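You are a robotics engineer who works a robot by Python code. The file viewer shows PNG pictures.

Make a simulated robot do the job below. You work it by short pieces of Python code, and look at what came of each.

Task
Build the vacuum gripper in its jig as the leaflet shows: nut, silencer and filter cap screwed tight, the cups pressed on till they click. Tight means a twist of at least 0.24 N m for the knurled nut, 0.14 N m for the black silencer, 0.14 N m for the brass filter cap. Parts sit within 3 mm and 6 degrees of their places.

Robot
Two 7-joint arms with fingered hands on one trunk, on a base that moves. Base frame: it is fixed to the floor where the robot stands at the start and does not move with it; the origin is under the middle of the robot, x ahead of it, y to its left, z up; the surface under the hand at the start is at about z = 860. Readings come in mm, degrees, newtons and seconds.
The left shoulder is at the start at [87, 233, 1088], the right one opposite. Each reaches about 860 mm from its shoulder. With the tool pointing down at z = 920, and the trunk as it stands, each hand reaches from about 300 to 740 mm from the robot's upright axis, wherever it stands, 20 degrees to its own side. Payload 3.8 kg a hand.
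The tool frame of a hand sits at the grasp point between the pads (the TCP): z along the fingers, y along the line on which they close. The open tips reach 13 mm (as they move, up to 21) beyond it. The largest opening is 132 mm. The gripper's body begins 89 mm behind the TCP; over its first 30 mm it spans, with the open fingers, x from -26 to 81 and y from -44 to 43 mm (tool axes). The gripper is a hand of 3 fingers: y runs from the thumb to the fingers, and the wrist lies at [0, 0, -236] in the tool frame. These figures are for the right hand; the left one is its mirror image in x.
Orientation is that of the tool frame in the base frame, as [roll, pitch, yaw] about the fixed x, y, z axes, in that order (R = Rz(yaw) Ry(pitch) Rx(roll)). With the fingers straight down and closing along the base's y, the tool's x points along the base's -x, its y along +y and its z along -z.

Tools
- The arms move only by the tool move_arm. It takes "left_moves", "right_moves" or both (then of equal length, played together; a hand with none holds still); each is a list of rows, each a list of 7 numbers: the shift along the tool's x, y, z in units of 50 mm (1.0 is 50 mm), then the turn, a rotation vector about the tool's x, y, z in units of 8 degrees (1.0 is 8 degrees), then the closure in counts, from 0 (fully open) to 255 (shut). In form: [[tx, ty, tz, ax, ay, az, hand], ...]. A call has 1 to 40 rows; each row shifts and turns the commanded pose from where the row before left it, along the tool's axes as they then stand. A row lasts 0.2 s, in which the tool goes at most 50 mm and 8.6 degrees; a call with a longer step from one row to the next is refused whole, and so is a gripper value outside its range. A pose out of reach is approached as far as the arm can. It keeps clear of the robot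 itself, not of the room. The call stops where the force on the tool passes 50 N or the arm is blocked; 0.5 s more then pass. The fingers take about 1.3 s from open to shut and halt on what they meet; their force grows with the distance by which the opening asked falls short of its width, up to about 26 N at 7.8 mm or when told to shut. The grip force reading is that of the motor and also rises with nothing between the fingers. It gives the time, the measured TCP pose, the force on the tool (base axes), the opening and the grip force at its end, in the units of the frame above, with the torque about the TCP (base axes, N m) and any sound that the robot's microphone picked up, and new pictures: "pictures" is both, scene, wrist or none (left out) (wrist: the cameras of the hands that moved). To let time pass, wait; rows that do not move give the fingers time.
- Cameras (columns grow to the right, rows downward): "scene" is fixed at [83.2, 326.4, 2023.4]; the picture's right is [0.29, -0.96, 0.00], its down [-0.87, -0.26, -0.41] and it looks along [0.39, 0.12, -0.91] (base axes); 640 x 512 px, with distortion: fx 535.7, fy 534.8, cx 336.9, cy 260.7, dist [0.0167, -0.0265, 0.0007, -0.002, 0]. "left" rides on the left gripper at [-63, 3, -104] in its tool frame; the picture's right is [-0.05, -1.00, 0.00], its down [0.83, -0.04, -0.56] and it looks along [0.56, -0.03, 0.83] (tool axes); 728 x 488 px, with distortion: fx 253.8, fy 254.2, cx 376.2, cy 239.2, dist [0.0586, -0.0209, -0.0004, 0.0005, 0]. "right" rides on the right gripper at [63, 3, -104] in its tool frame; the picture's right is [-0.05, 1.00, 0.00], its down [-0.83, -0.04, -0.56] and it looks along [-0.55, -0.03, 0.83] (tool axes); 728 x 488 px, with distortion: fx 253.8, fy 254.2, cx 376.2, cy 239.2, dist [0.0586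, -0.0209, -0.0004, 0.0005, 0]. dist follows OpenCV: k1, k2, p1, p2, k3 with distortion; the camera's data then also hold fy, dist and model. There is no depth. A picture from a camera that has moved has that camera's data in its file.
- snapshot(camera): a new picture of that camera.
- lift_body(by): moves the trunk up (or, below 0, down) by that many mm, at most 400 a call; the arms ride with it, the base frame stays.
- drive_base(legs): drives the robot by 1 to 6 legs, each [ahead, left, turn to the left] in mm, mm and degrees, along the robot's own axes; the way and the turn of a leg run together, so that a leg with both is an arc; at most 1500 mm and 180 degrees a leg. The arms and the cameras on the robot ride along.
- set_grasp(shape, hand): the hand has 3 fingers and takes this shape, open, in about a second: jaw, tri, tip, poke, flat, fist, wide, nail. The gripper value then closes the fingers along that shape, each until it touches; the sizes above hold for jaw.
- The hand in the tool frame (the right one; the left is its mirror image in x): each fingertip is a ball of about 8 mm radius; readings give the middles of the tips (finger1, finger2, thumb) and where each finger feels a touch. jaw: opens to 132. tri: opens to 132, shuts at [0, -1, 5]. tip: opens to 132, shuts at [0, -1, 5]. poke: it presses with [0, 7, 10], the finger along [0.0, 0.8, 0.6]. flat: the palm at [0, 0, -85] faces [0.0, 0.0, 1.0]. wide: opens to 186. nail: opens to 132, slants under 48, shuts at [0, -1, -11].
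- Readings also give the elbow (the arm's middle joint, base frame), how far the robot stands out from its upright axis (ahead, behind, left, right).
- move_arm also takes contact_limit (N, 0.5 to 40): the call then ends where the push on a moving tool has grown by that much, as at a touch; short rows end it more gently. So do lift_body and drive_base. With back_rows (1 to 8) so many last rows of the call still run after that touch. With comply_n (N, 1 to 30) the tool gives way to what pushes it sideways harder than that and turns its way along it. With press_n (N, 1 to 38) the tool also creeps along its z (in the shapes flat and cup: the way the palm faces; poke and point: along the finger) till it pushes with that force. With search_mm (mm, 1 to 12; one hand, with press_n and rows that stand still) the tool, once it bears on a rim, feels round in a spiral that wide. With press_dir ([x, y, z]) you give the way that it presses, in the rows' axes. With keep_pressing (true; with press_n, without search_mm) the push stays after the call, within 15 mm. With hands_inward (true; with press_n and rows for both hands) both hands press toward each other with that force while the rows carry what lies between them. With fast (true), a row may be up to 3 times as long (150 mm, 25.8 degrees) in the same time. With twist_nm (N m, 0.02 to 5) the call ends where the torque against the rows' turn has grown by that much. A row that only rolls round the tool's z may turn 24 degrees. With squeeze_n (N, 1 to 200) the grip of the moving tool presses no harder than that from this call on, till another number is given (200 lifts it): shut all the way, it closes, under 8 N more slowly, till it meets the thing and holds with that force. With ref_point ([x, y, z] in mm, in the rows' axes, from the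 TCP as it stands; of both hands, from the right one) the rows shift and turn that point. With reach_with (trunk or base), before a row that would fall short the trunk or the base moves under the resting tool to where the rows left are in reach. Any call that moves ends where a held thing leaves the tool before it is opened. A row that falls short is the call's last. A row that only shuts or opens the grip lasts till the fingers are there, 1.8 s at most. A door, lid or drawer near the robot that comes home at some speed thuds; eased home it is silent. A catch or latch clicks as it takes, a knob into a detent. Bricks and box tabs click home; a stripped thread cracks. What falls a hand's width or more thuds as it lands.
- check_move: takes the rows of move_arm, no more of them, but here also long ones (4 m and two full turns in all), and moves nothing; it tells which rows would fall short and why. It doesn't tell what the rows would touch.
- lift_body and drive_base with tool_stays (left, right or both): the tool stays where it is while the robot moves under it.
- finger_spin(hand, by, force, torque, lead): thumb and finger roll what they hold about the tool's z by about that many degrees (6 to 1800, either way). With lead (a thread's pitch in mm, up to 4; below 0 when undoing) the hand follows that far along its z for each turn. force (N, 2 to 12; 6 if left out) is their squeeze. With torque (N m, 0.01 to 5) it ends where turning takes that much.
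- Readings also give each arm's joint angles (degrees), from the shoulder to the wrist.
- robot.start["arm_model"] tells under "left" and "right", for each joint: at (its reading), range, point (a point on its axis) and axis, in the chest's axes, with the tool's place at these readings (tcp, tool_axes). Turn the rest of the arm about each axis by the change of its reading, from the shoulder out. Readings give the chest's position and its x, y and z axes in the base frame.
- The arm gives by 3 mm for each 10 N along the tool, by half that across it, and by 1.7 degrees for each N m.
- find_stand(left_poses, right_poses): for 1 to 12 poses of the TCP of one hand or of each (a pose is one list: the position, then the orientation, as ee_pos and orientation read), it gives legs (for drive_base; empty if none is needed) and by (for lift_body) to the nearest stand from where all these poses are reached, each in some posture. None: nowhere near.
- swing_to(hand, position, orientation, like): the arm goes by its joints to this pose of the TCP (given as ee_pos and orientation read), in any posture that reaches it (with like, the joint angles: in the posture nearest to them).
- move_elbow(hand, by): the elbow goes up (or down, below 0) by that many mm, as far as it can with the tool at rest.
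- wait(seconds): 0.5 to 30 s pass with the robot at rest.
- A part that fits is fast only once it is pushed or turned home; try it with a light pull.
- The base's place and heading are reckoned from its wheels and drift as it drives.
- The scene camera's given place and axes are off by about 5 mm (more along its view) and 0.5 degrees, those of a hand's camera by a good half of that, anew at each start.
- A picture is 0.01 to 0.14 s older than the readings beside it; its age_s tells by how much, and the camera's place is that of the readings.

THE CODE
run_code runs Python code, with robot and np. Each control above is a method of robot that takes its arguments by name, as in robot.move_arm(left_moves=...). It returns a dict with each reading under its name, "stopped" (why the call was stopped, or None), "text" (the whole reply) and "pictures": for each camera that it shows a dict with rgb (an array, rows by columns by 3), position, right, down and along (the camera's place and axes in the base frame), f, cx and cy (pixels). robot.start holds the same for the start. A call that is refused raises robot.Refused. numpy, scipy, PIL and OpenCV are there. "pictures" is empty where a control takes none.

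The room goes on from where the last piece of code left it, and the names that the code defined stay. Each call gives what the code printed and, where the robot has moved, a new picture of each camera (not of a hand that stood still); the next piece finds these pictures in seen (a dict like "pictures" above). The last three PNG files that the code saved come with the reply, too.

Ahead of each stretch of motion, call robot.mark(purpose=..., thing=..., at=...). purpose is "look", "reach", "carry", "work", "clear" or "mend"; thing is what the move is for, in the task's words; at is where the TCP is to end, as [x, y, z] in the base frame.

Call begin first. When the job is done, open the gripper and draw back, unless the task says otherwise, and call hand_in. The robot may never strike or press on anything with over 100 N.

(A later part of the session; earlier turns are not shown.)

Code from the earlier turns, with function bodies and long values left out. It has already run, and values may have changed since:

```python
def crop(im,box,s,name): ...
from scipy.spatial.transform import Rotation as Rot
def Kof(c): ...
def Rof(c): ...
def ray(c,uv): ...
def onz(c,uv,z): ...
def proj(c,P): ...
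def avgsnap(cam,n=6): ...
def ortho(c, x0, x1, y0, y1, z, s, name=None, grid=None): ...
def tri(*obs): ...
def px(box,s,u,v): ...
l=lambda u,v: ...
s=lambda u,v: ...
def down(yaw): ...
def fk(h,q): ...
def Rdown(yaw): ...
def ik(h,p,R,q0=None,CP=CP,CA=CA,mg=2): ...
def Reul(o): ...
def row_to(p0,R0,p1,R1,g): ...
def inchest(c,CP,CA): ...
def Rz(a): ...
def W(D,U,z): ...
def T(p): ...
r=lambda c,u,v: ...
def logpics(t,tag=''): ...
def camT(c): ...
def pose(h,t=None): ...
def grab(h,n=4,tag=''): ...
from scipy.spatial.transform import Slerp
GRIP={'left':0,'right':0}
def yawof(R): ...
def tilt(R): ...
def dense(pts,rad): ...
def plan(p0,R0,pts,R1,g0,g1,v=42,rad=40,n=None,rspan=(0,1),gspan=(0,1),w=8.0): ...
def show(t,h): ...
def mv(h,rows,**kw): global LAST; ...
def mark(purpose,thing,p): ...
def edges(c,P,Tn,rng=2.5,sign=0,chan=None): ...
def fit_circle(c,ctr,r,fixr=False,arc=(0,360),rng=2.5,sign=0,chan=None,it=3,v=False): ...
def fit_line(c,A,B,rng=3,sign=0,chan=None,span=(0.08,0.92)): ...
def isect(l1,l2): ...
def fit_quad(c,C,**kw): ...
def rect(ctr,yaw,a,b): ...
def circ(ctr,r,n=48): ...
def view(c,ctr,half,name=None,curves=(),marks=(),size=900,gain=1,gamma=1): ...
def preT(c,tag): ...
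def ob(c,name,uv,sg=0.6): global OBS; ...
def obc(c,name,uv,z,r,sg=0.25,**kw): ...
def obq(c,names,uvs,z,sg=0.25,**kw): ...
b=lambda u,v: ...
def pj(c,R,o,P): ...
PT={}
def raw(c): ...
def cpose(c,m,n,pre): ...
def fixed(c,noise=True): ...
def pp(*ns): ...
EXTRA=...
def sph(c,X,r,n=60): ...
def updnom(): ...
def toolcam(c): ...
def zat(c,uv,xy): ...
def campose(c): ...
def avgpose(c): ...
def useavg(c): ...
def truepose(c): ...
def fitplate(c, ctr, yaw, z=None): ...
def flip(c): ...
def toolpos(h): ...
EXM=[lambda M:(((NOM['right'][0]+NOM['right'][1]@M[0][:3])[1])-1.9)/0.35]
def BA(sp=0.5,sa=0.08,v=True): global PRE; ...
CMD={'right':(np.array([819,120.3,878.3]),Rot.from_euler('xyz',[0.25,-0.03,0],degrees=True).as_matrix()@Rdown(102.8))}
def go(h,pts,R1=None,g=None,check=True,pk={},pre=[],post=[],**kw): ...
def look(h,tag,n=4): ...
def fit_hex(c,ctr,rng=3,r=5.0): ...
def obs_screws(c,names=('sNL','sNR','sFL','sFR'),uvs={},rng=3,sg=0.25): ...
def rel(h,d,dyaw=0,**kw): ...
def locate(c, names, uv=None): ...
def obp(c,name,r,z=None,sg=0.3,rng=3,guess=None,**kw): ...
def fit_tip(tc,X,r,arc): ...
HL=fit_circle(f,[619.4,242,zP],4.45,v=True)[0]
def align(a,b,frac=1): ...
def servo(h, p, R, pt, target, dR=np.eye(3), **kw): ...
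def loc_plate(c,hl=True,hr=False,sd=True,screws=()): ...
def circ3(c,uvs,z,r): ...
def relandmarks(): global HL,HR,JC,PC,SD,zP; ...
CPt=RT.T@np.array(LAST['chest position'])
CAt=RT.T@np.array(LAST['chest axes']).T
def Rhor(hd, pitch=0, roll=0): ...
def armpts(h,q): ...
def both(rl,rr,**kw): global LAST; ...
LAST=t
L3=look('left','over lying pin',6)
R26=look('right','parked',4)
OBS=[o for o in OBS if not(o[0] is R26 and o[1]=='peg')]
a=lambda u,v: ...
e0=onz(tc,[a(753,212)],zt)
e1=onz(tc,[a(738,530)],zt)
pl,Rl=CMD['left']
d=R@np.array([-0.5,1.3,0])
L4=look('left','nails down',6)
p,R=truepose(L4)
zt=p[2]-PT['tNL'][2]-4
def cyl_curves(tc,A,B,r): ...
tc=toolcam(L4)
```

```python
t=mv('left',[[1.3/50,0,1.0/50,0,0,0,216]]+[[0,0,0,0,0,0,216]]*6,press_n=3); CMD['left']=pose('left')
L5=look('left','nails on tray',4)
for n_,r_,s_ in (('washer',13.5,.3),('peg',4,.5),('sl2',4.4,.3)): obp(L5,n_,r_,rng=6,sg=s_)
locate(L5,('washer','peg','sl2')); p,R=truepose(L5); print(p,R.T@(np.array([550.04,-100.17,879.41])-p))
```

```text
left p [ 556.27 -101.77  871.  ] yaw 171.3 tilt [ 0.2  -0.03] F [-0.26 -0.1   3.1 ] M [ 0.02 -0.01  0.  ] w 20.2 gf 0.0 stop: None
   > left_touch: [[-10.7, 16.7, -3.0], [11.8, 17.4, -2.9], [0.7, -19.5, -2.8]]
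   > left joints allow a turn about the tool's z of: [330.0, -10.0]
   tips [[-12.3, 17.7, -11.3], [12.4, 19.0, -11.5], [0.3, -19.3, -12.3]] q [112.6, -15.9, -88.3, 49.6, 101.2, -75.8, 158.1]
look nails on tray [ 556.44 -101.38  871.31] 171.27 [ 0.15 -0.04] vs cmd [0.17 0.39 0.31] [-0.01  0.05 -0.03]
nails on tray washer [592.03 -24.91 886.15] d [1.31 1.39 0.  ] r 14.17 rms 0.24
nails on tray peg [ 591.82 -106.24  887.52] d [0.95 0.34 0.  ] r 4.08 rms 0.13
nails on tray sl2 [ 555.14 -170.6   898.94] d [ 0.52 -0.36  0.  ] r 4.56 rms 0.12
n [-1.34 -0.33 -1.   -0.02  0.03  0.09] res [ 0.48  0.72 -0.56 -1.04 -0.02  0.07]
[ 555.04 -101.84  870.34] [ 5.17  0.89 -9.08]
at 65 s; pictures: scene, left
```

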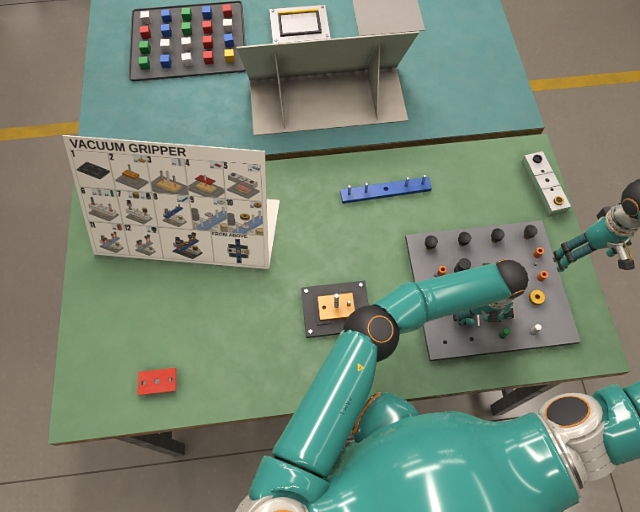

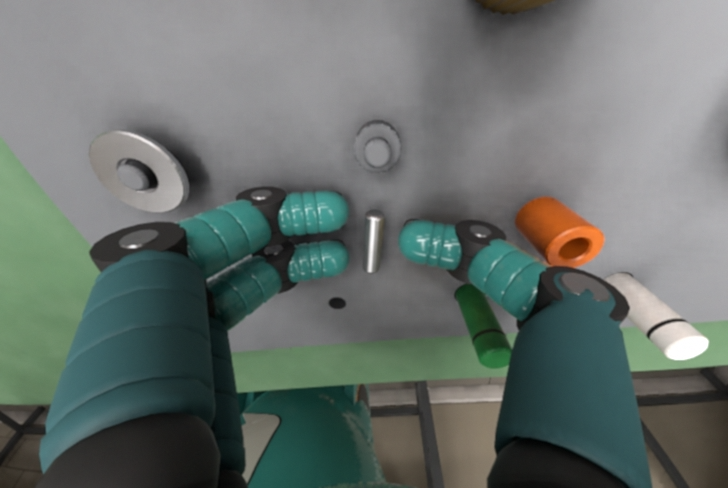

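```python
EXTRA.append(lambda D:(D['tNL'][2]-874.0)/0.35)
for c in (L4,): OBS=[o for o in OBS if not(o[0] is c and o[1] in('white','green'))]
EXM.append(lambda M:0*M[0][0])
BA(v=False); relandmarks(); print(L5['n'])
p,R=truepose(L5); print(p); tc=toolcam(L5)
for X,r_,arc in [([-12,18,-11.4],8,(-60,100)),([12,18,-11.4],8,(-30,100)),([0,-19,-12],8.7,(90,210))]: print(fit_tip(tc,X,r_,arc))
view(tc,(375,230),(80,70),'a.png',size=1280,curves=[cyl_curves(tc,[-7.8,0.4,-6.9],[19.8,0.6,-6.9],4)]+[sph(tc,np.array(x),8) for x in LAST['left_fingertips']])
```

```text
right [-0.78  3.37 -0.08  0.2   0.07 -0.18] +- [0.24 0.37 0.46 0.05 0.05 0.05] [  60.81    2.1  -106.18]
left [ 1.34  0.6   7.6  -0.26  0.01  0.14] +- [0.46 0.53 0.52 0.11 0.07 0.07] [-58.18   1.93 -98.47]
scene [ 2.07 -6.16 -5.3   0.23 -0.21 -0.7 ] +- [3.55 4.   1.56 0.19 0.17 0.11] 
pre [-0.16  1.07  0.1 ] cost 178.18866715814764 dof 376
[620.03 213.83 872.8 ] [619.47 241.98 883.93] [619.63 186.13 883.93] [619.61 214.11 950.93]
[-0.69 -0.09 -0.51 -0.02  0.02  0.04]
[ 555.71 -101.54  870.81]
(array([-11.74,  18.17,   7.8 ]), np.float64(0.1367147115111384))
(array([11.07, 18.41,  7.84]), np.float64(0.10101880463562257))
(array([ -0.23, -19.36,   8.99]), np.float64(0.08741369397364139))
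a.png origin (295, 160) scale 8
at 65 s; pictures: a.png
```

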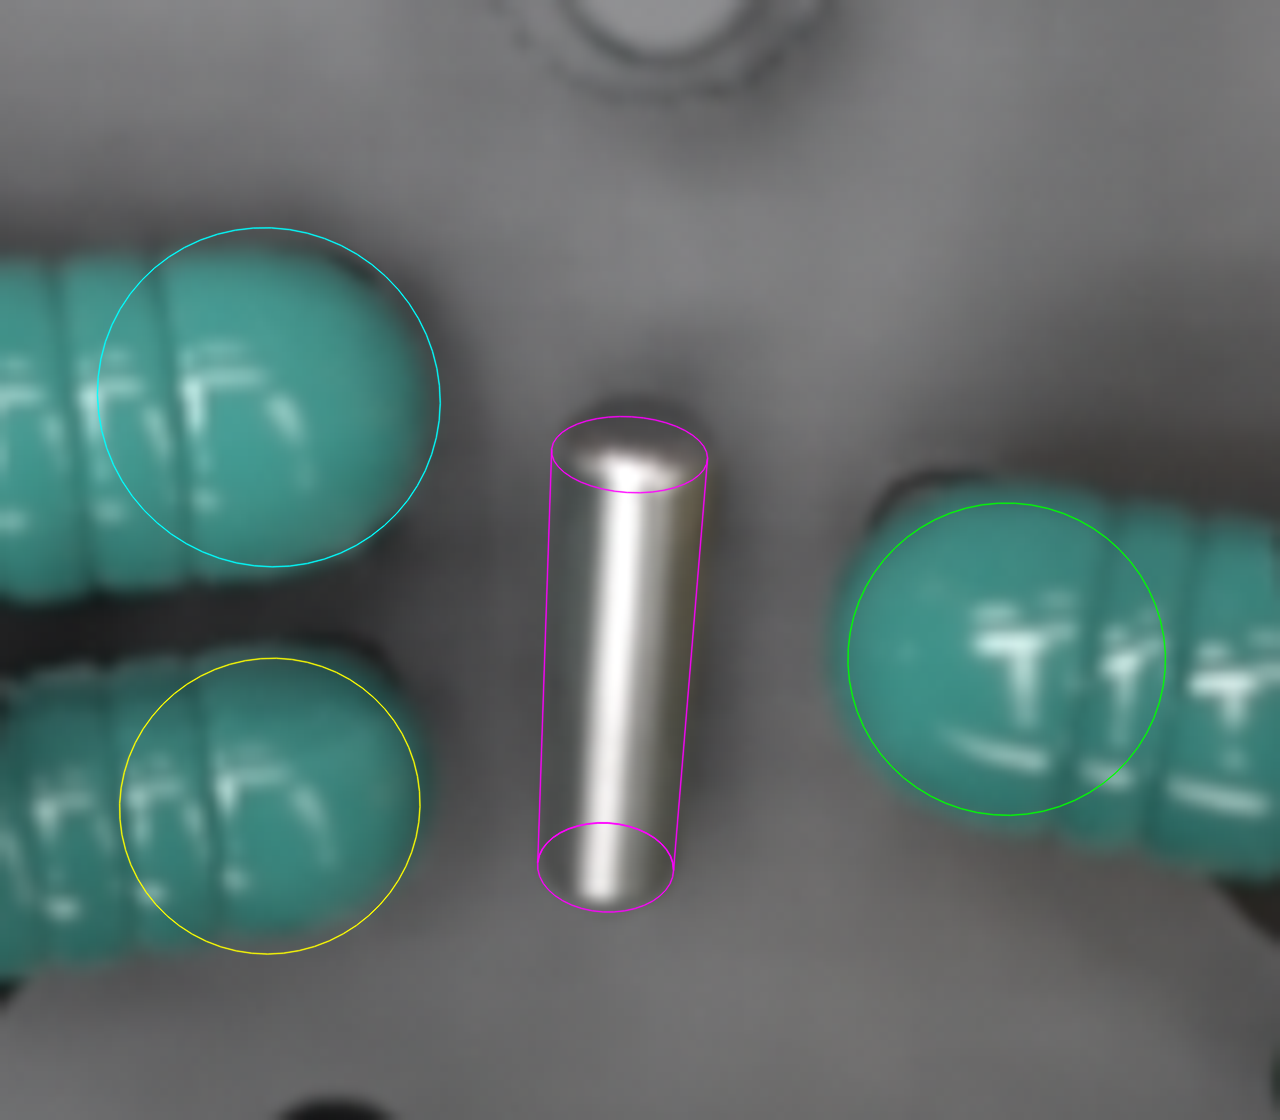

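```python
t=mv('left',[[1.2/50,0,0,0,0,0,216],[0,0,0,0,0,0,216],[0,0,0,0,0,0,255]],press_n=3,squeeze_n=5); CMD['left']=pose('left')
L6=look('left','pin gripped',6); tc=toolcam(L6)
view(tc,(375,230),(80,70),'a.png',size=1280,curves=[cyl_curves(tc,[-8.8,0.4,-6.9],[18.8,0.6,-6.9],4)])
```

```text
left p [ 556.38 -100.06  871.4 ] yaw 171.3 tilt [ 0.2  -0.03] F [-0.17  0.84  3.3 ] M [-0.02  0.01  0.  ] w 8.1 gf 0.2 stop: None
   > left_touch: [[-12.0, 11.3, -3.3], [11.6, 11.3, -3.6], [0.6, -13.5, -2.5]]
   > left joints allow a turn about the tool's z of: [330.0, -10.0]
   tips [[-12.0, 10.6, -11.4], [12.0, 10.5, -10.8], [-0.3, -13.3, -11.2]] q [112.6, -15.8, -88.3, 50.0, 101.1, -75.7, 158.4]
look pin gripped [ 555.74 -100.79  871.26] 171.26 [ 0.15 -0.02] vs cmd [-0.63 -0.73 -0.14] [ 0.01  0.05 -0.04]
a.png origin (295, 160) scale 8
at 66 s; pictures: scene, left, a.png
```

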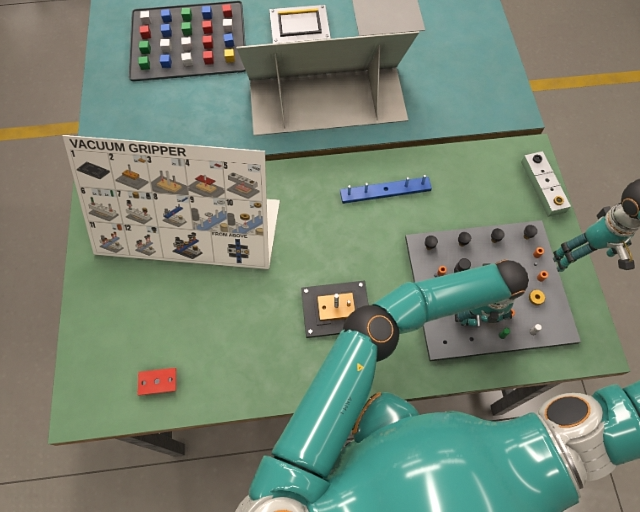

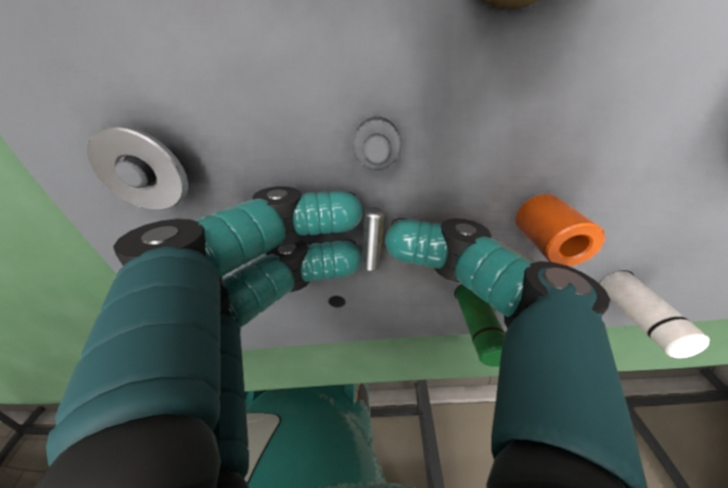

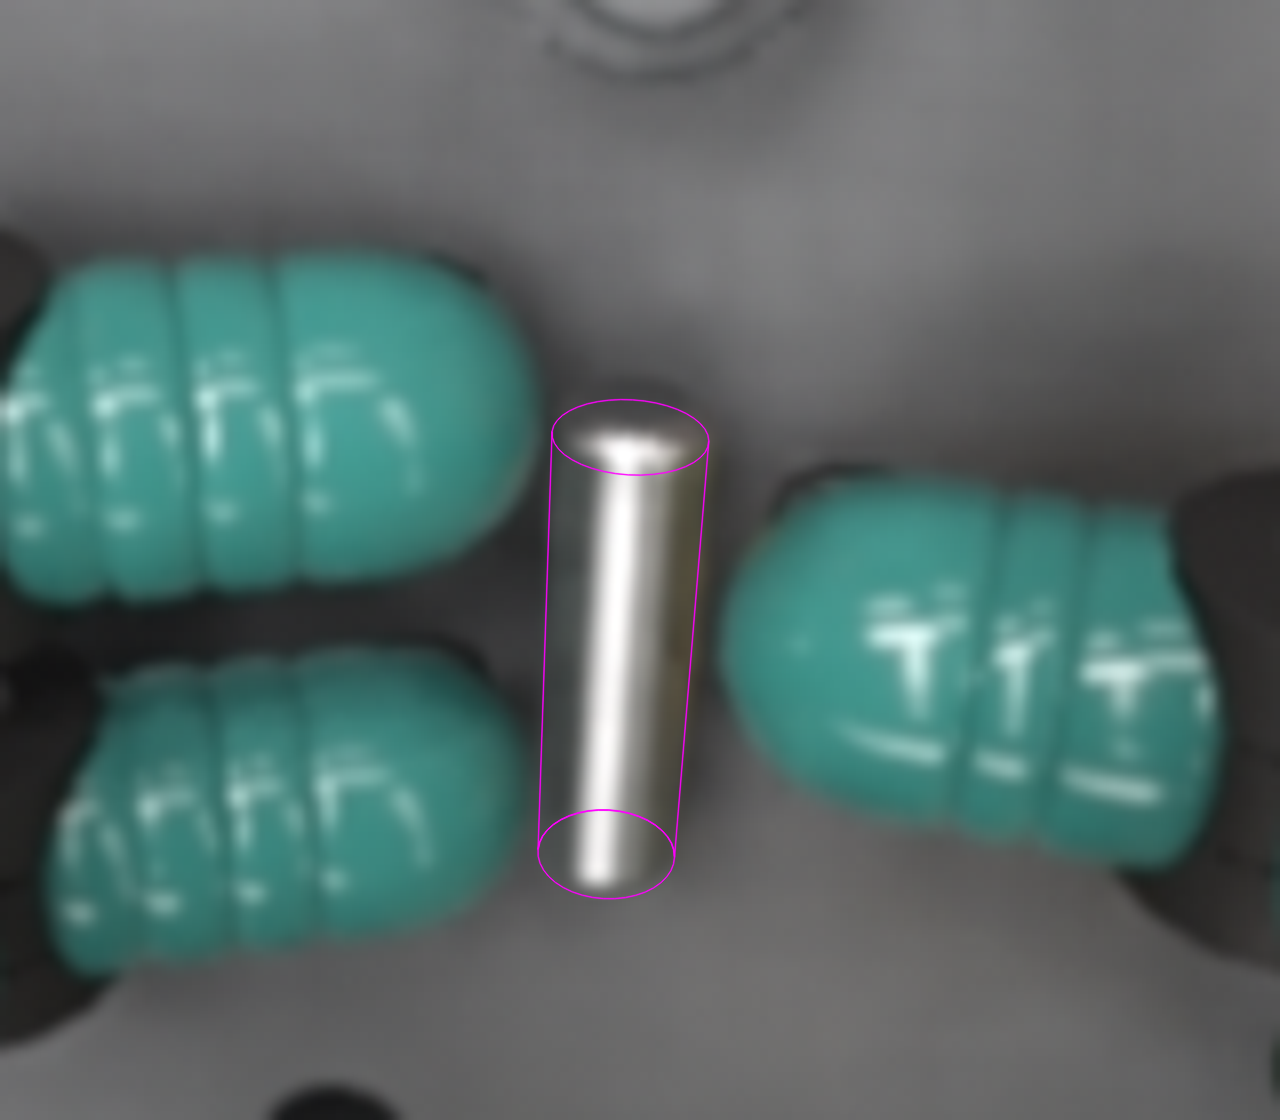

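```python
t=mv('left',[[0,0,0,0,0,0,255]]*5,press_n=3,squeeze_n=5); CMD['left']=pose('left')
L6=look('left','pin gripped',6); tc=toolcam(L6)
view(tc,(375,230),(80,70),'a.png',size=1280,curves=[cyl_curves(tc,[-8.8,0.4,-6.9],[18.8,0.6,-6.9],4)])
```

```text
left p [556.41 -99.75 871.  ] yaw 171.3 tilt [ 0.2  -0.03] F [-0.38  0.61  3.4 ] M [ 0.03 -0.03  0.02] w 4.0 gf 5.6 stop: None
   > left_touch: [[-9.7, 5.1, -7.0], [11.4, 4.0, -7.3], [-0.4, -5.1, -9.5]]
   > left joints allow a turn about the tool's z of: [330.0, -10.0]
   tips [[-11.5, 7.6, -11.4], [11.9, 8.4, -11.7], [0.2, -10.7, -12.6]] q [112.5, -15.8, -88.3, 50.0, 101.1, -75.7, 158.4]
look pin gripped [ 555.81 -100.51  870.87] 171.26 [ 0.14 -0.03] vs cmd [-0.6  -0.76 -0.13] [ 0.    0.06 -0.04]
a.png origin (295, 160) scale 8
at 67 s; pictures: scene, left, a.png
```

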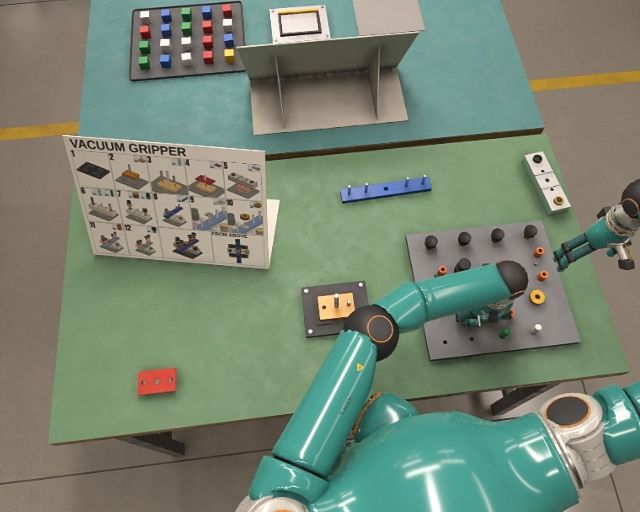

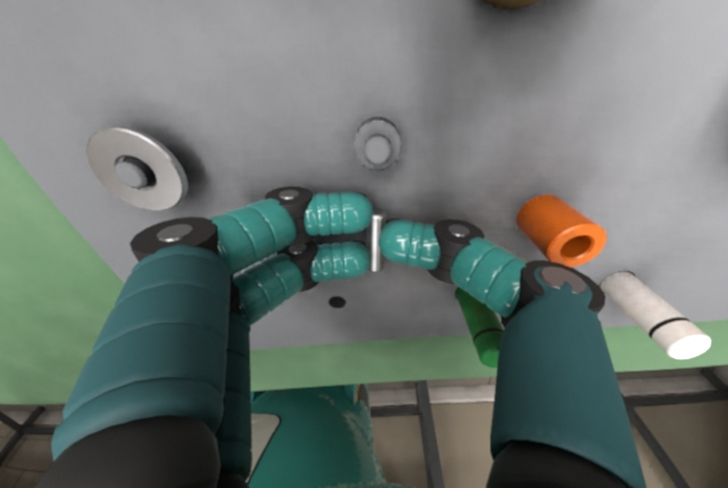

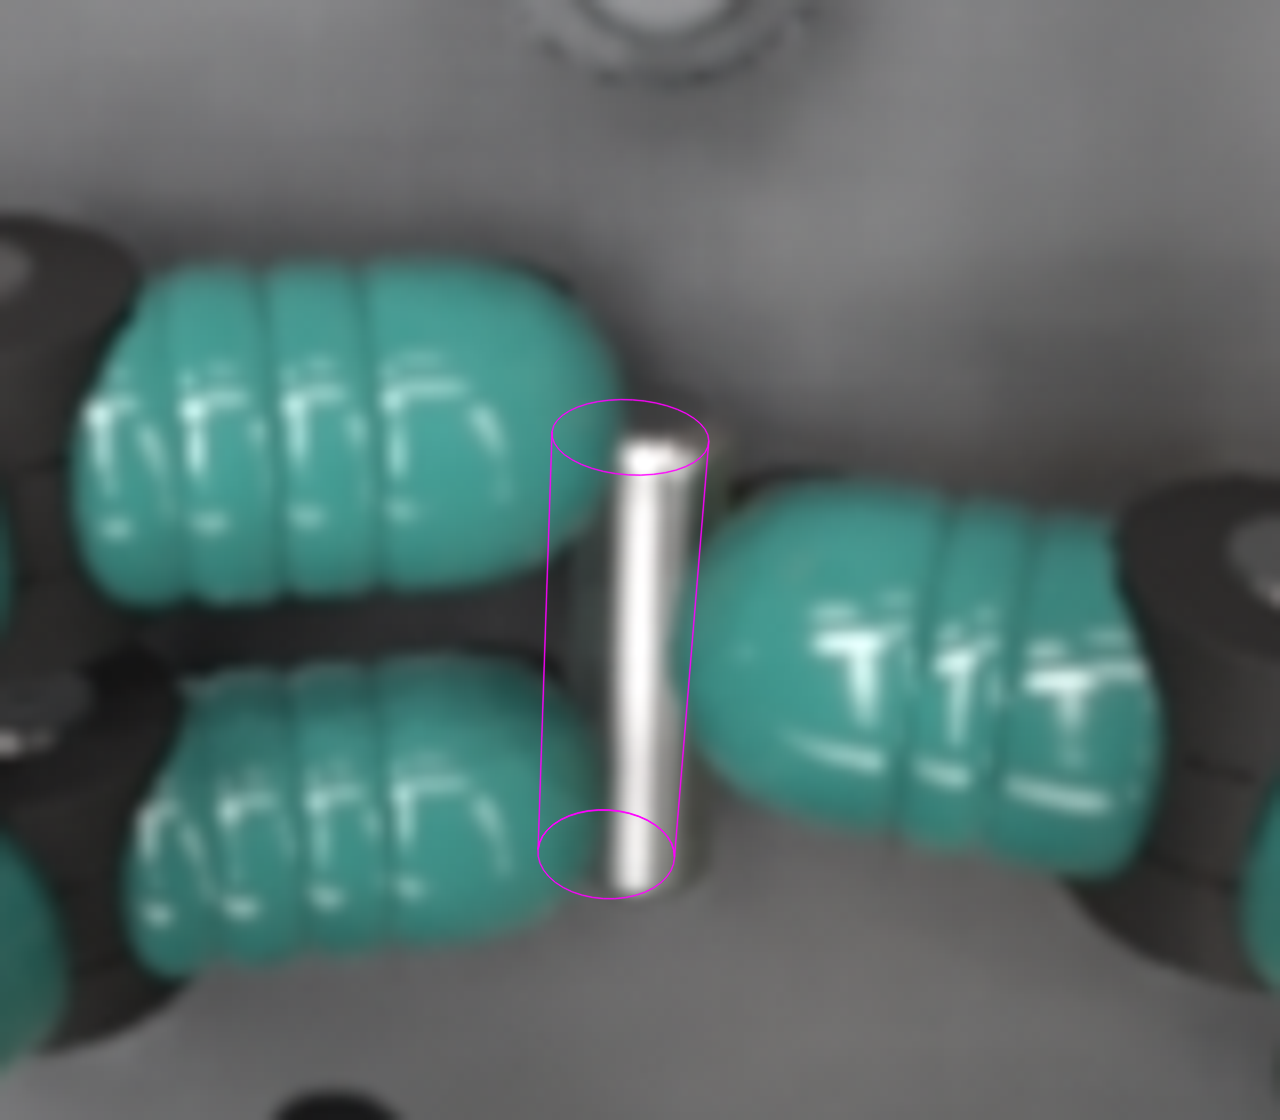

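```python
pl,Rl=CMD['left']; CMD['left']=(pl-[0,0,1],Rl); pl,Rl=CMD['left']
go('left',[pl+[0,0,17]],Rl,pk=dict(n=3))
L7=look('left','pin lifted',6); tc=toolcam(L7)
view(tc,(375,230),(80,70),'a.png',size=1280,curves=[cyl_curves(tc,[-8.8,-0.8,-6.9],[18.8,-1.2,-6.9],4)])
```

```text
left p [ 555.48 -100.1   887.6 ] yaw 171.3 tilt [ 0.1  -0.02] F [ 0.52  0.42 -0.5 ] M [0.03 0.01 0.02] w 2.6 gf 4.1 stop: None
   > left_touch: [[-7.9, 2.4, -6.1], [8.4, 1.8, -5.5], [1.7, -5.5, -5.9]]
   > left joints allow a turn about the tool's z of: [330.0, -10.0]
   tips [[-11.5, 7.6, -11.4], [11.9, 8.4, -11.7], [-0.5, -10.8, -12.6]] q [114.1, -14.7, -86.7, 51.2, 101.5, -77.1, 158.8]
look pin lifted [ 554.89 -100.68  887.8 ] 171.27 [ 0.06 -0.05] vs cmd [-1.52 -0.93  0.8 ] [-0.02  0.13 -0.03]
a.png origin (295, 160) scale 8
at 68 s; pictures: scene, left, a.png
```

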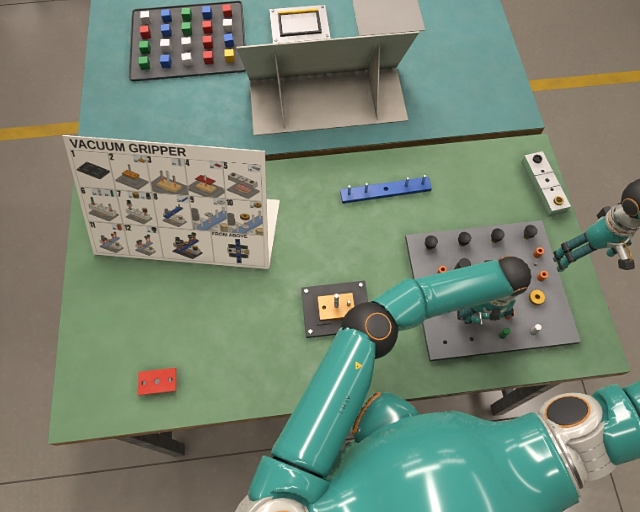

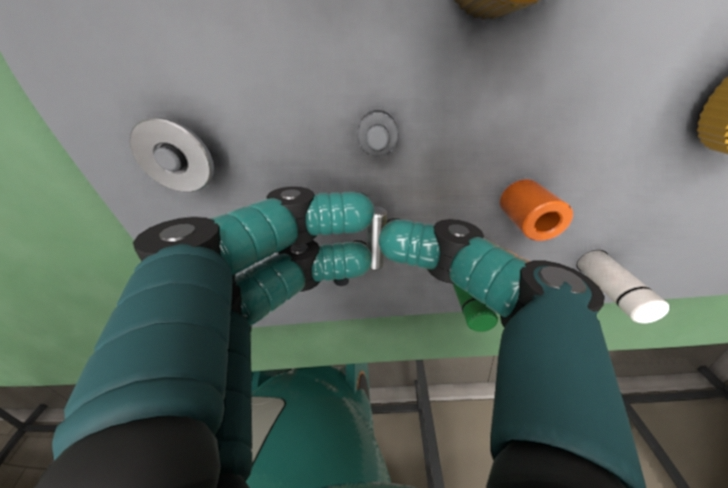

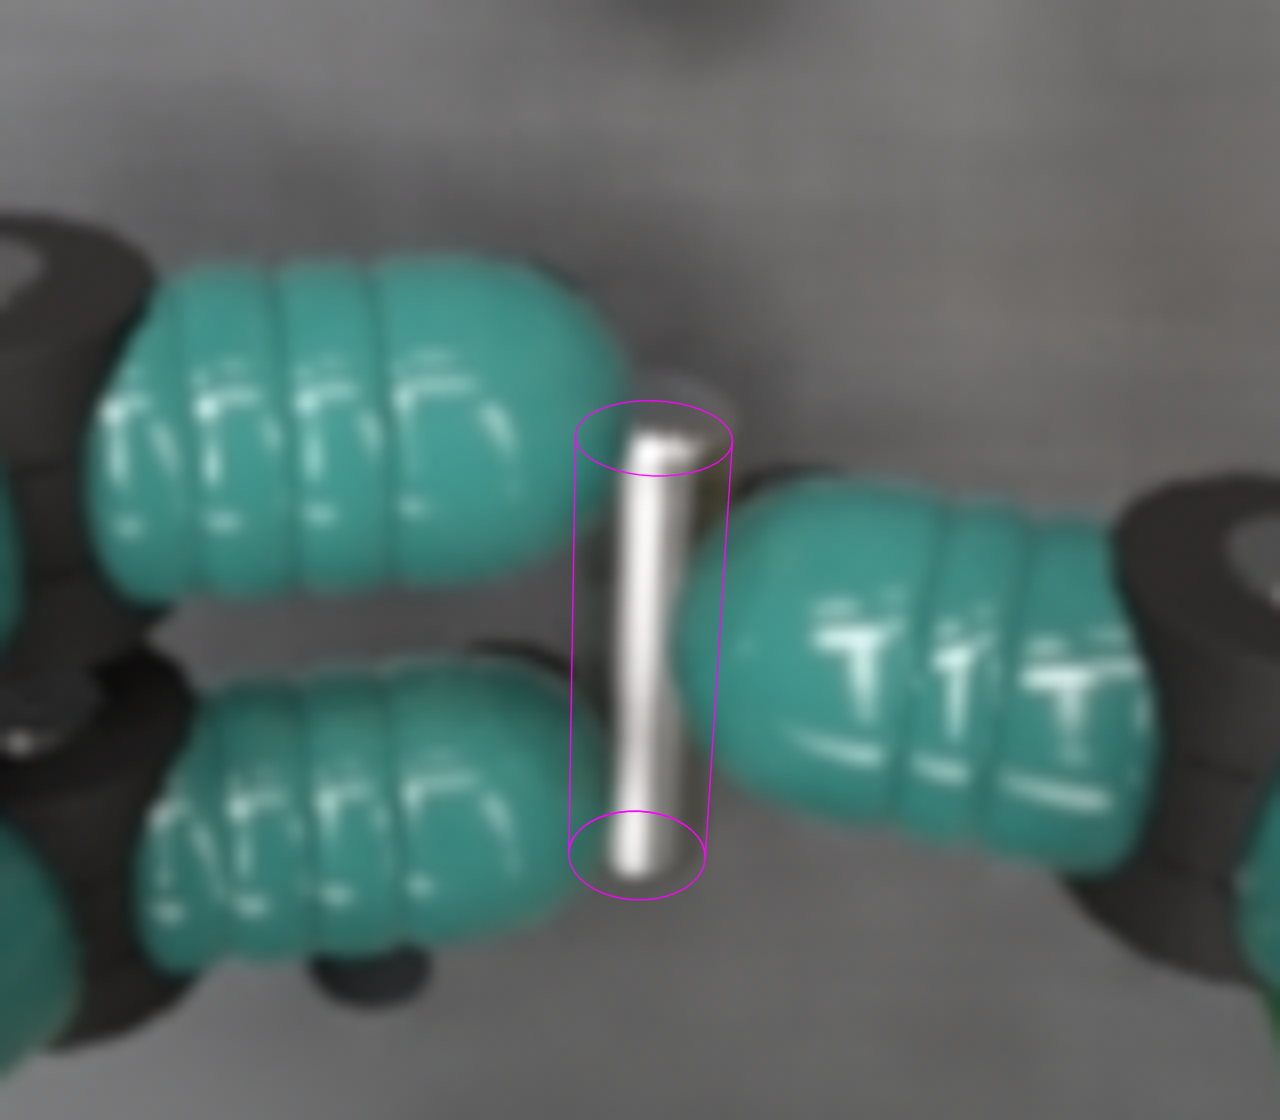

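```python
def plan2(p0,R0,keys,g0,g1=None,v=40,w=7.5,rad=40):
    # keys: list of (p,R); orientation blends along the path
    g1=g0 if g1 is None else g1
    pts=[p0]+[np.array(k[0],float) for k in keys]; Rs=[R0]+[k[1] for k in keys]
    P=dense(pts,rad); s=np.r_[0,np.cumsum(np.linalg.norm(np.diff(P,axis=0),axis=1))]
    sk=[0]+[s[np.argmin(np.linalg.norm(P-q,axis=1))] for q in pts[1:-1]]+[s[-1]]
    sl=Slerp(sk,Rot.from_matrix(Rs)); ss=np.linspace(0,s[-1],400)
    Pp=np.array([np.interp(ss,s,P[:,j]) for j in range(3)]).T; Rr=sl(np.clip(ss,0,s[-1]))
    cost=np.r_[0,np.cumsum(np.maximum(np.linalg.norm(np.diff(Pp,axis=0),axis=1)/v,np.degrees((Rr[:-1].inv()*Rr[1:]).magnitude())/w))]
    n=int(np.ceil(cost[-1]+1.4)); k=np.minimum(np.minimum(np.arange(n)+.8,n-np.arange(n)-.4)/2.0,1); u=np.cumsum(k)/k.sum()
    si=np.clip(np.interp(u*cost[-1],cost,ss),0,s[-1]); rows=[]; p,R=p0,R0; poses=[]
    for i in range(n):
        pn=np.array([np.interp(si[i],s,P[:,j]) for j in range(3)]); Rn=sl(si[i]).as_matrix()
        rows.append([float(x) for x in row_to(p,R,pn,Rn,g0+(g1-g0)*u[i])]); p,R=pn,Rn; poses.append((p,R))
    return rows,poses
RF=Rhor(-60,5,8.6); tipL=np.array([19.7,-1.3,-6.0])
print(RF, RF@np.array([0,9.7,-5.7]))
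pF=HL+[0,0,12]-RF@tipL; print(pF)
pl,Rl=CMD['left']; sl=Slerp([0,1],Rot.from_matrix([Rl,RF]))
keys=[(pl+[0,5,45],Rl),([545,130,960],sl(0.2).as_matrix()),([570,280,950],sl(0.8).as_matrix()),(pF+[-12,22,18],RF)]
rl,poses=plan2(pl,Rl,keys,255,v=36,w=6.5); print(len(rl))
q=np.array(LAST['left_joint angles'])
for p_,R_ in poses:
    q,e=ik('left',p_,R_,q,CPt,CAt); A=armpts('left',q); print(p_.round(),'%.1f'%e,q.round(),'el',A[3].round(),'wr',A[5].round())
print(robot.check_move(left_moves=rl+[row_to(*poses[-1],pF-[0,0,14],RF,255)])['text'])
```

```text
[[ 0.09  0.86  0.5 ]
 [ 0.15  0.48 -0.86]
 [-0.98  0.15 -0.09]] [5.53 9.6  1.94]
[621.88 234.49 915.  ]
22
[556. -98. 901.] 0.0 [116. -13. -86.  53. 102. -78. 159.] el [ 467.  182. 1192.] wr [ 556.  -98. 1137.]
[556. -86. 929.] 0.0 [118.  -9. -84.  59. 103. -79. 162.] el [ 477.  200. 1212.] wr [ 554.  -85. 1165.]
[554. -52. 937.] 0.0 [118.   0. -85.  74. 100. -76. 166.] el [ 494.  244. 1229.] wr [ 542.  -46. 1173.]
[553. -18. 942.] 0.0 [117.   8. -85.  86.  97. -73. 170.] el [ 504.  286. 1240.] wr [ 531.   -5. 1177.]
[551.  17. 946.] 0.0 [128.  15. -98.  97. 105. -58. 170.] el [ 489.  304. 1309.] wr [ 520.   36. 1179.]
[549.  51. 950.] 0.0 [ 136.   20. -107.  106.  107.  -46.  170.] el [ 469.  318. 1354.] wr [ 510.   77. 1182.]
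[547.  86. 955.] 0.0 [ 144.   23. -116.  114.  107.  -34.  170.] el [ 444.  325. 1392.] wr [ 499.  118. 1184.]
[547. 121. 958.] 0.0 [ 152.   24. -127.  121.  106.  -21.  170.] el [ 415.  321. 1424.] wr [ 490.  159. 1184.]
[548. 143. 958.] 0.0 [ 165.   13. -144.  126.  112.    4.  166.] el [ 363.  248. 1449.] wr [ 478.  193. 1178.]
[550. 157. 958.] 0.0 [ 163.   17. -145.  131.  160.   12.  110.] el [ 375.  273. 1449.] wr [ 465.  222. 1169.]
[552. 172. 957.] 15.3 [ 157.   25. -145.  133.  162.   16.   97.] el [ 395.  324. 1443.] wr [ 468.  249. 1163.]
[554. 186. 956.] 20.5 [ 148.   36. -145.  136.  162.   24.   79.] el [ 419.  401. 1416.] wr [ 462.  293. 1141.]
[557. 200. 955.] 12.7 [ 141.   44. -145.  140.  162.   33.   65.] el [ 426.  451. 1390.] wr [ 445.  321. 1121.]
[559. 215. 954.] 1.6 [ 137.   49. -145.  142.  161.   37.   56.] el [ 425.  483. 1372.] wr [ 434.  339. 1111.]
[562. 229. 953.] 0.1 [ 131.   56. -145.  142.  150.   38.   51.] el [ 415.  529. 1343.] wr [ 429.  367. 1093.]
[564. 243. 952.] 0.0 [ 125.   63. -145.  140.  137.   37.   52.] el [ 399.  565. 1317.] wr [ 428.  394. 1073.]
[567. 258. 951.] 0.0 [ 119.   68. -144.  137.  122.   36.   56.] el [ 382.  593. 1293.] wr [ 430.  421. 1053.]
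[574. 269. 948.] 0.0 [ 114.   70. -143.  132.  106.   38.   64.] el [ 376.  605. 1275.] wr [ 439.  444. 1030.]
[587. 269. 943.] 0.0 [ 110.   68. -142.  126.   95.   43.   70.] el [ 388.  602. 1257.] wr [ 454.  455. 1005.]
[598. 264. 938.] 0.0 [ 106.   64. -140.  120.   89.   49.   73.] el [ 403.  594. 1238.] wr [471. 459. 981.]
[607. 258. 934.] 0.0 [ 103.   61. -139.  115.   84.   54.   74.] el [ 415.  587. 1222.] wr [486. 460. 961.]
[610. 256. 933.] 0.0 [ 102.   60. -138.  113.   83.   55.   75.] el [ 419.  584. 1216.] wr [492. 460. 954.]
every row is in reach
left fingertips at the last pose, as now bent (base frame): [[467.0, 479.0, 914.0], [467.0, 483.0, 890.0], [455.0, 466.0, 900.0]]
at 68 s; pictures: scene
```

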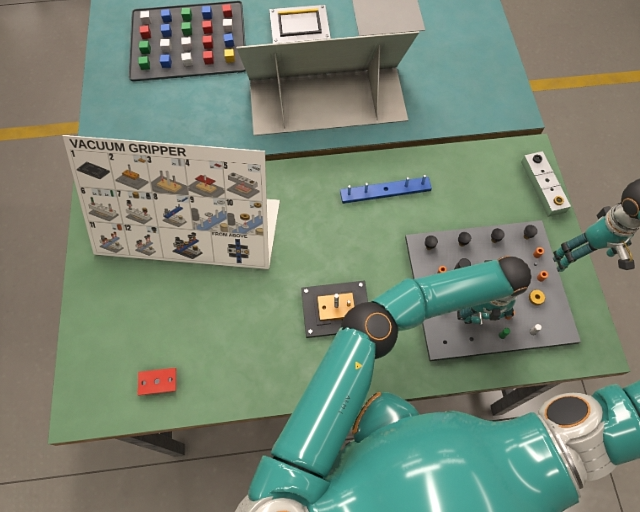

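```python
keys=[(pl+[0,3,45],Rdown(165)),([555,70,955],Rhor(-56,78,0)),([560,240,960],Rhor(-60,35,4)),(pF+[-12,22,18],RF)]
rl,poses=plan2(pl,Rl,keys,255,v=36,w=7); print(len(rl))
q=np.array(LAST['left_joint angles'])
for p_,R_ in poses:
    q,e=ik('left',p_,R_,q,CPt,CAt); A=armpts('left',q); print(p_.round(),'%.1f'%e,q.round(),'el',A[3].round(),'wr',A[5].round())
print(robot.check_move(left_moves=rl+[row_to(*poses[-1],pF-[0,0,14],RF,255)])['text'])
```

```text
20
[556. -99. 901.] 0.0 [116. -13. -86.  53. 102. -78. 157.] el [ 467.  182. 1191.] wr [ 556.  -99. 1137.]
[556. -88. 929.] 0.0 [118.  -9. -83.  58. 103. -80. 154.] el [ 475.  197. 1210.] wr [ 556.  -87. 1165.]
[556. -64. 937.] 0.0 [117.  -3. -84.  69. 101. -78. 152.] el [ 490.  230. 1221.] wr [ 549.  -59. 1173.]
[556. -39. 940.] 0.0 [116.   4. -84.  78.  98. -76. 149.] el [ 500.  263. 1228.] wr [ 544.  -28. 1176.]
[556. -14. 943.] 0.0 [115.   9. -84.  87.  96. -74. 146.] el [ 507.  296. 1234.] wr [ 539.    3. 1178.]
[555.  11. 947.] 0.0 [114.  15. -84.  94.  94. -72. 141.] el [ 511.  328. 1238.] wr [ 534.   35. 1181.]
[555.  36. 950.] 0.0 [113.  21. -84. 100.  92. -71. 136.] el [ 511.  361. 1241.] wr [ 531.   68. 1183.]
[555.  61. 953.] 0.0 [111.  26. -84. 106.  91. -69. 129.] el [ 509.  393. 1242.] wr [ 528.  100. 1185.]
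[556.  87. 955.] 0.0 [109.  34. -84. 115.  85. -64. 129.] el [ 500.  439. 1238.] wr [ 517.  146. 1181.]
[556. 113. 956.] 0.0 [105.  42. -84. 123.  78. -59. 130.] el [ 484.  486. 1230.] wr [ 504.  194. 1172.]
[557. 139. 957.] 0.0 [100.  51. -83. 129.  71. -54. 128.] el [ 461.  533. 1218.] wr [ 492.  241. 1160.]
[558. 165. 958.] 0.0 [ 95.  59. -83. 134.  64. -47. 126.] el [ 429.  575. 1206.] wr [ 482.  287. 1145.]
[559. 191. 959.] 0.0 [ 88.  67. -81. 136.  60. -38. 120.] el [ 390.  612. 1191.] wr [ 474.  331. 1128.]
[560. 216. 959.] 0.0 [ 83.  75. -82. 137.  58. -27. 114.] el [ 351.  638. 1189.] wr [ 467.  374. 1108.]
[568. 235. 955.] 0.0 [ 79.  79. -85. 134.  56. -14. 108.] el [ 328.  650. 1186.] wr [ 468.  408. 1082.]
[577. 243. 951.] 0.0 [ 72.  79. -83. 131.  52.  -5. 106.] el [ 315.  656. 1168.] wr [ 470.  427. 1054.]
[587. 249. 945.] 0.0 [ 66.  78. -80. 126.  50.   4. 103.] el [ 309.  657. 1147.] wr [ 474.  442. 1023.]
[598. 253. 939.] 0.0 [ 62.  75. -80. 121.  48.  13. 100.] el [ 309.  655. 1126.] wr [482. 452. 990.]
[607. 255. 935.] 0.0 [ 60.  73. -80. 116.  46.  21.  99.] el [ 312.  651. 1109.] wr [489. 458. 964.]
[610. 256. 933.] 0.0 [ 59.  71. -80. 114.  46.  24.  98.] el [ 313.  648. 1102.] wr [492. 460. 954.]
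every row is in reach
left fingertips at the last pose, as now bent (base frame): [[467.0, 479.0, 914.0], [467.0, 483.0, 890.0], [455.0, 466.0, 900.0]]
at 68 s; pictures: scene
```

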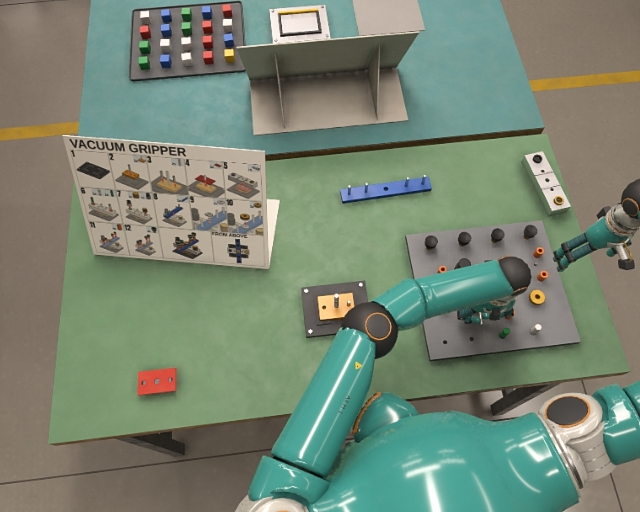

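```python
mark('mend','dropped dowel pin',pF-[0,0,13])
t=mv('left',rl); CMD['left']=poses[-1]
L8=look('left','pin upright',6); tc=toolcam(L8)
view(tc,(375,230),(80,70),'a.png',size=1280,curves=[cyl_curves(tc,[-8.8,-0.8,-6.9],[18.8,-1.2,-6.9],4)])
```

```text
left p [609.77 255.38 931.  ] yaw 60.7 tilt [ 29.55 -59.92] F [0.83 0.39 0.5 ] M [-0.03 -0.01  0.  ] w 2.2 gf 5.1 stop: None
   > left_touch: [[-9.3, 2.2, -4.7], [9.8, 1.2, -6.8], [0.4, -4.8, -4.7]]
   > left joints allow a turn about the tool's z of: [360.0, -90.0]
   tips [[-12.1, 7.5, -10.8], [12.2, 6.3, -11.1], [-0.5, -10.8, -12.6]] q [56.2, 70.4, -77.4, 113.1, 41.3, 23.1, 102.3]
look pin upright [609.51 255.63 931.06] 60.52 [ 29.56 -59.92] vs cmd [-0.37 -0.86 -1.94] [-0.01  0.18 -0.3 ]
a.png origin (295, 160) scale 8
at 72 s; pictures: scene, left, a.png
```

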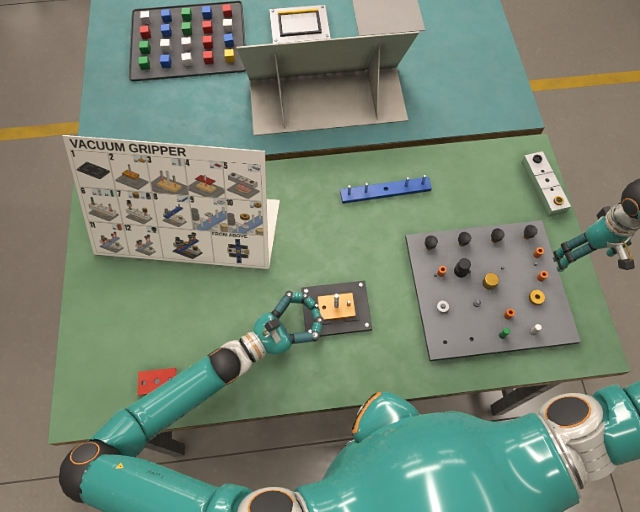

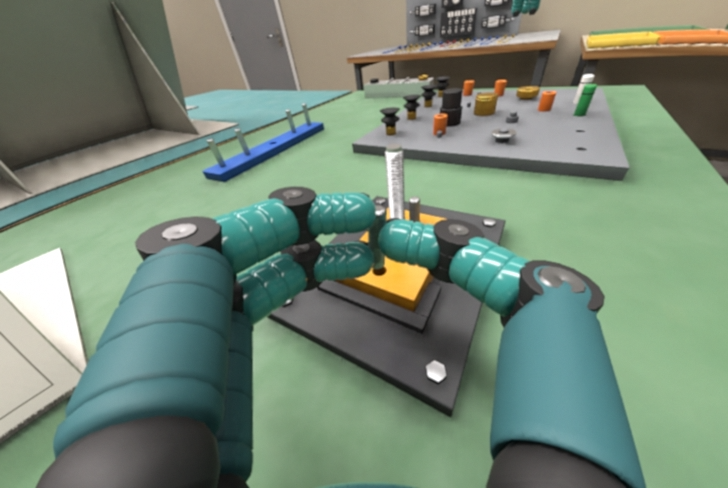

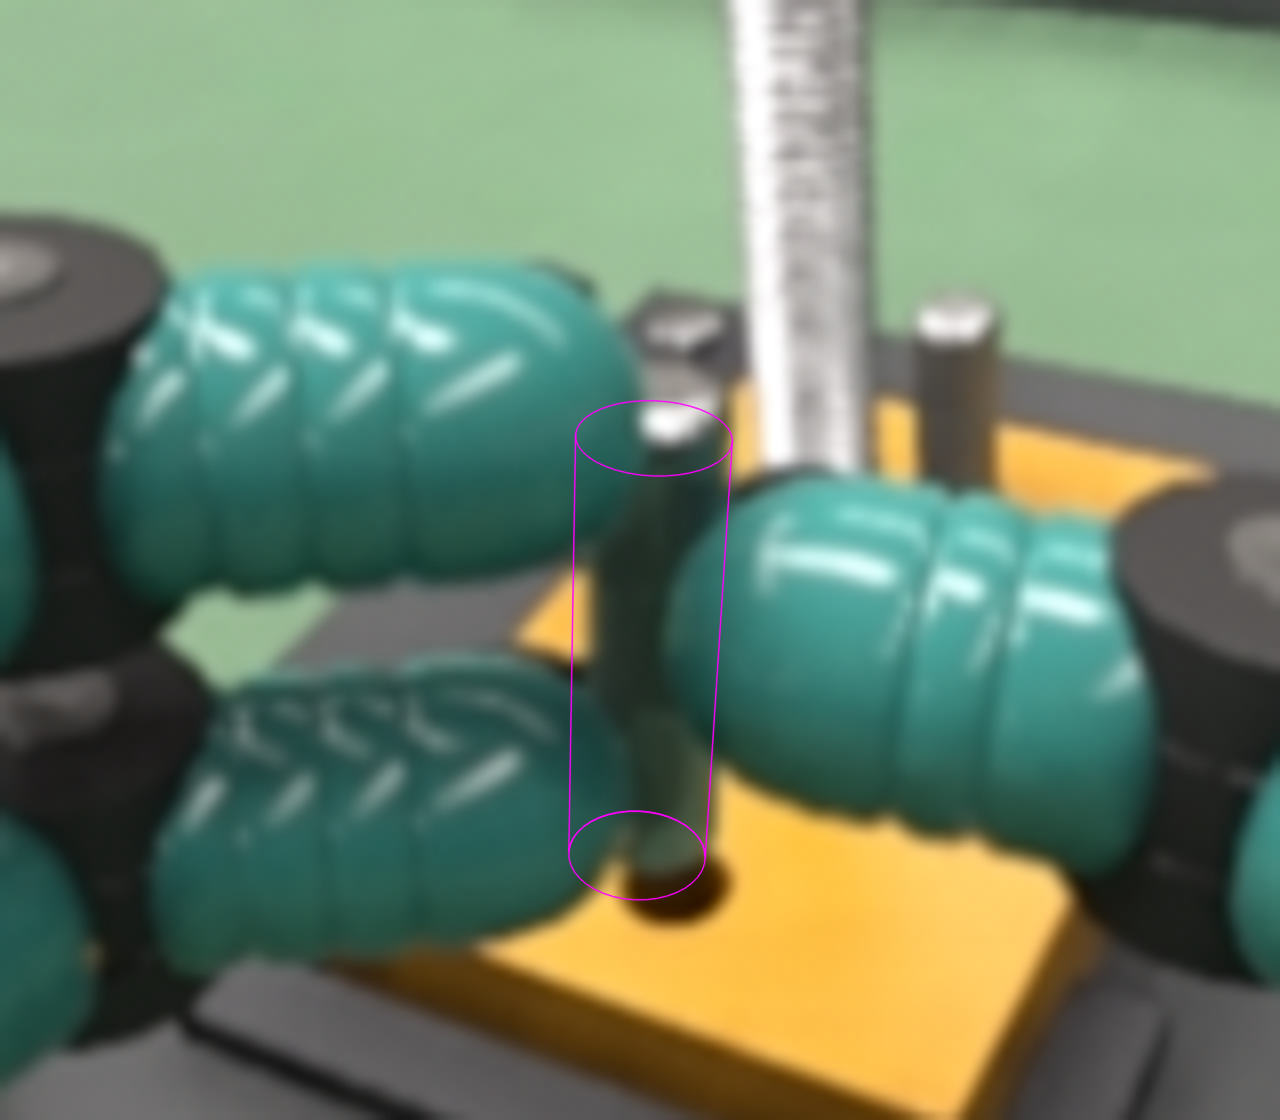

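```python
tipL=np.array([19.8,-1.9,-5.0]); pF=HL+[0,0,5]-RF@tipL+[0.4,0.8,1.5]
pl,Rl=CMD['left']; pr,Rr=CMD['right']; gr=np.array([569,131,897.])
rr=plan(pr,Rr,[[575,80,975],gr],Rdown(245),GRIP['right'],0,v=48,rad=45,rspan=(0,.8))
rl=plan(pl,Rl,[pF+[0,0,8],pF],RF,255,255,n=7,rad=8); rl=[[0,0,0,0,0,0,255]]*(len(rr)-7)+rl
print(len(rr))
t=both(rl,rr)
if t: CMD['left']=(pF,RF); CMD['right']=(gr,Rdown(245))
L9=look('left','pin over hole',6); R27=look('right','observer',8)
view(toolcam(L9),(375,250),(60,60),'a.png',size=1200,gain=1.3)
view(fixed(R27),HL+[0,0,12],40,'b.png',size=1200,curves=[circ(HL,4.5)],gain=1.2)
```

```text
12
left p [623.77 235.06 909.3 ] yaw 61.2 tilt [ 29.64 -59.84] F [-0.42  0.3   0.7 ] M [ 0.02 -0.01  0.04] w 0.8 gf 5.1 stop: None
   > left_touch: [[-8.0, 1.6, -5.5], [10.0, 2.5, -4.8], [-1.2, -5.0, -5.2]]
   > left joints allow a turn about the tool's z of: [360.0, -90.0]
   > right joints allow a turn about the tool's z of: [230.0, -110.0]
   tips [[-12.1, 7.5, -10.8], [12.2, 6.3, -11.1], [-0.5, -10.8, -12.6]] q [55.7, 64.8, -77.0, 109.1, 41.3, 21.6, 100.6]
right p [568.34 131.48 898.3 ] yaw 245.2 tilt [-0.26 -0.32] F [-0.31 -0.19 -0.3 ] M [0.02 0.   0.01] w 131.3 gf 0.0 stop: None
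   > left_touch: [[-8.0, 1.6, -5.5], [10.0, 2.5, -4.8], [-1.2, -5.0, -5.2]]
   > left joints allow a turn about the tool's z of: [360.0, -90.0]
   > right joints allow a turn about the tool's z of: [230.0, -110.0]
   tips [[11.9, 74.5, 5.8], [-11.4, 74.0, 4.7], [-0.1, -75.1, 3.3]] q [82.6, 40.3, -66.4, 113.8, 80.5, -94.6, -56.8]
look pin over hole [623.18 235.07 909.3 ] 61.31 [ 29.7  -59.77] vs cmd [ 0.9  -1.36 -0.47] [-0.05  0.32 -0.14]
look observer [568.72 131.99 897.39] 245.14 [-0.27 -0.38] vs cmd [-0.28  0.99  0.39] [-0.38  0.27  0.14]
a.png origin (315, 190) scale 10
b.png origin (346, 325) scale 15
at 75 s; pictures: scene, right, left, a.png, b.png
```

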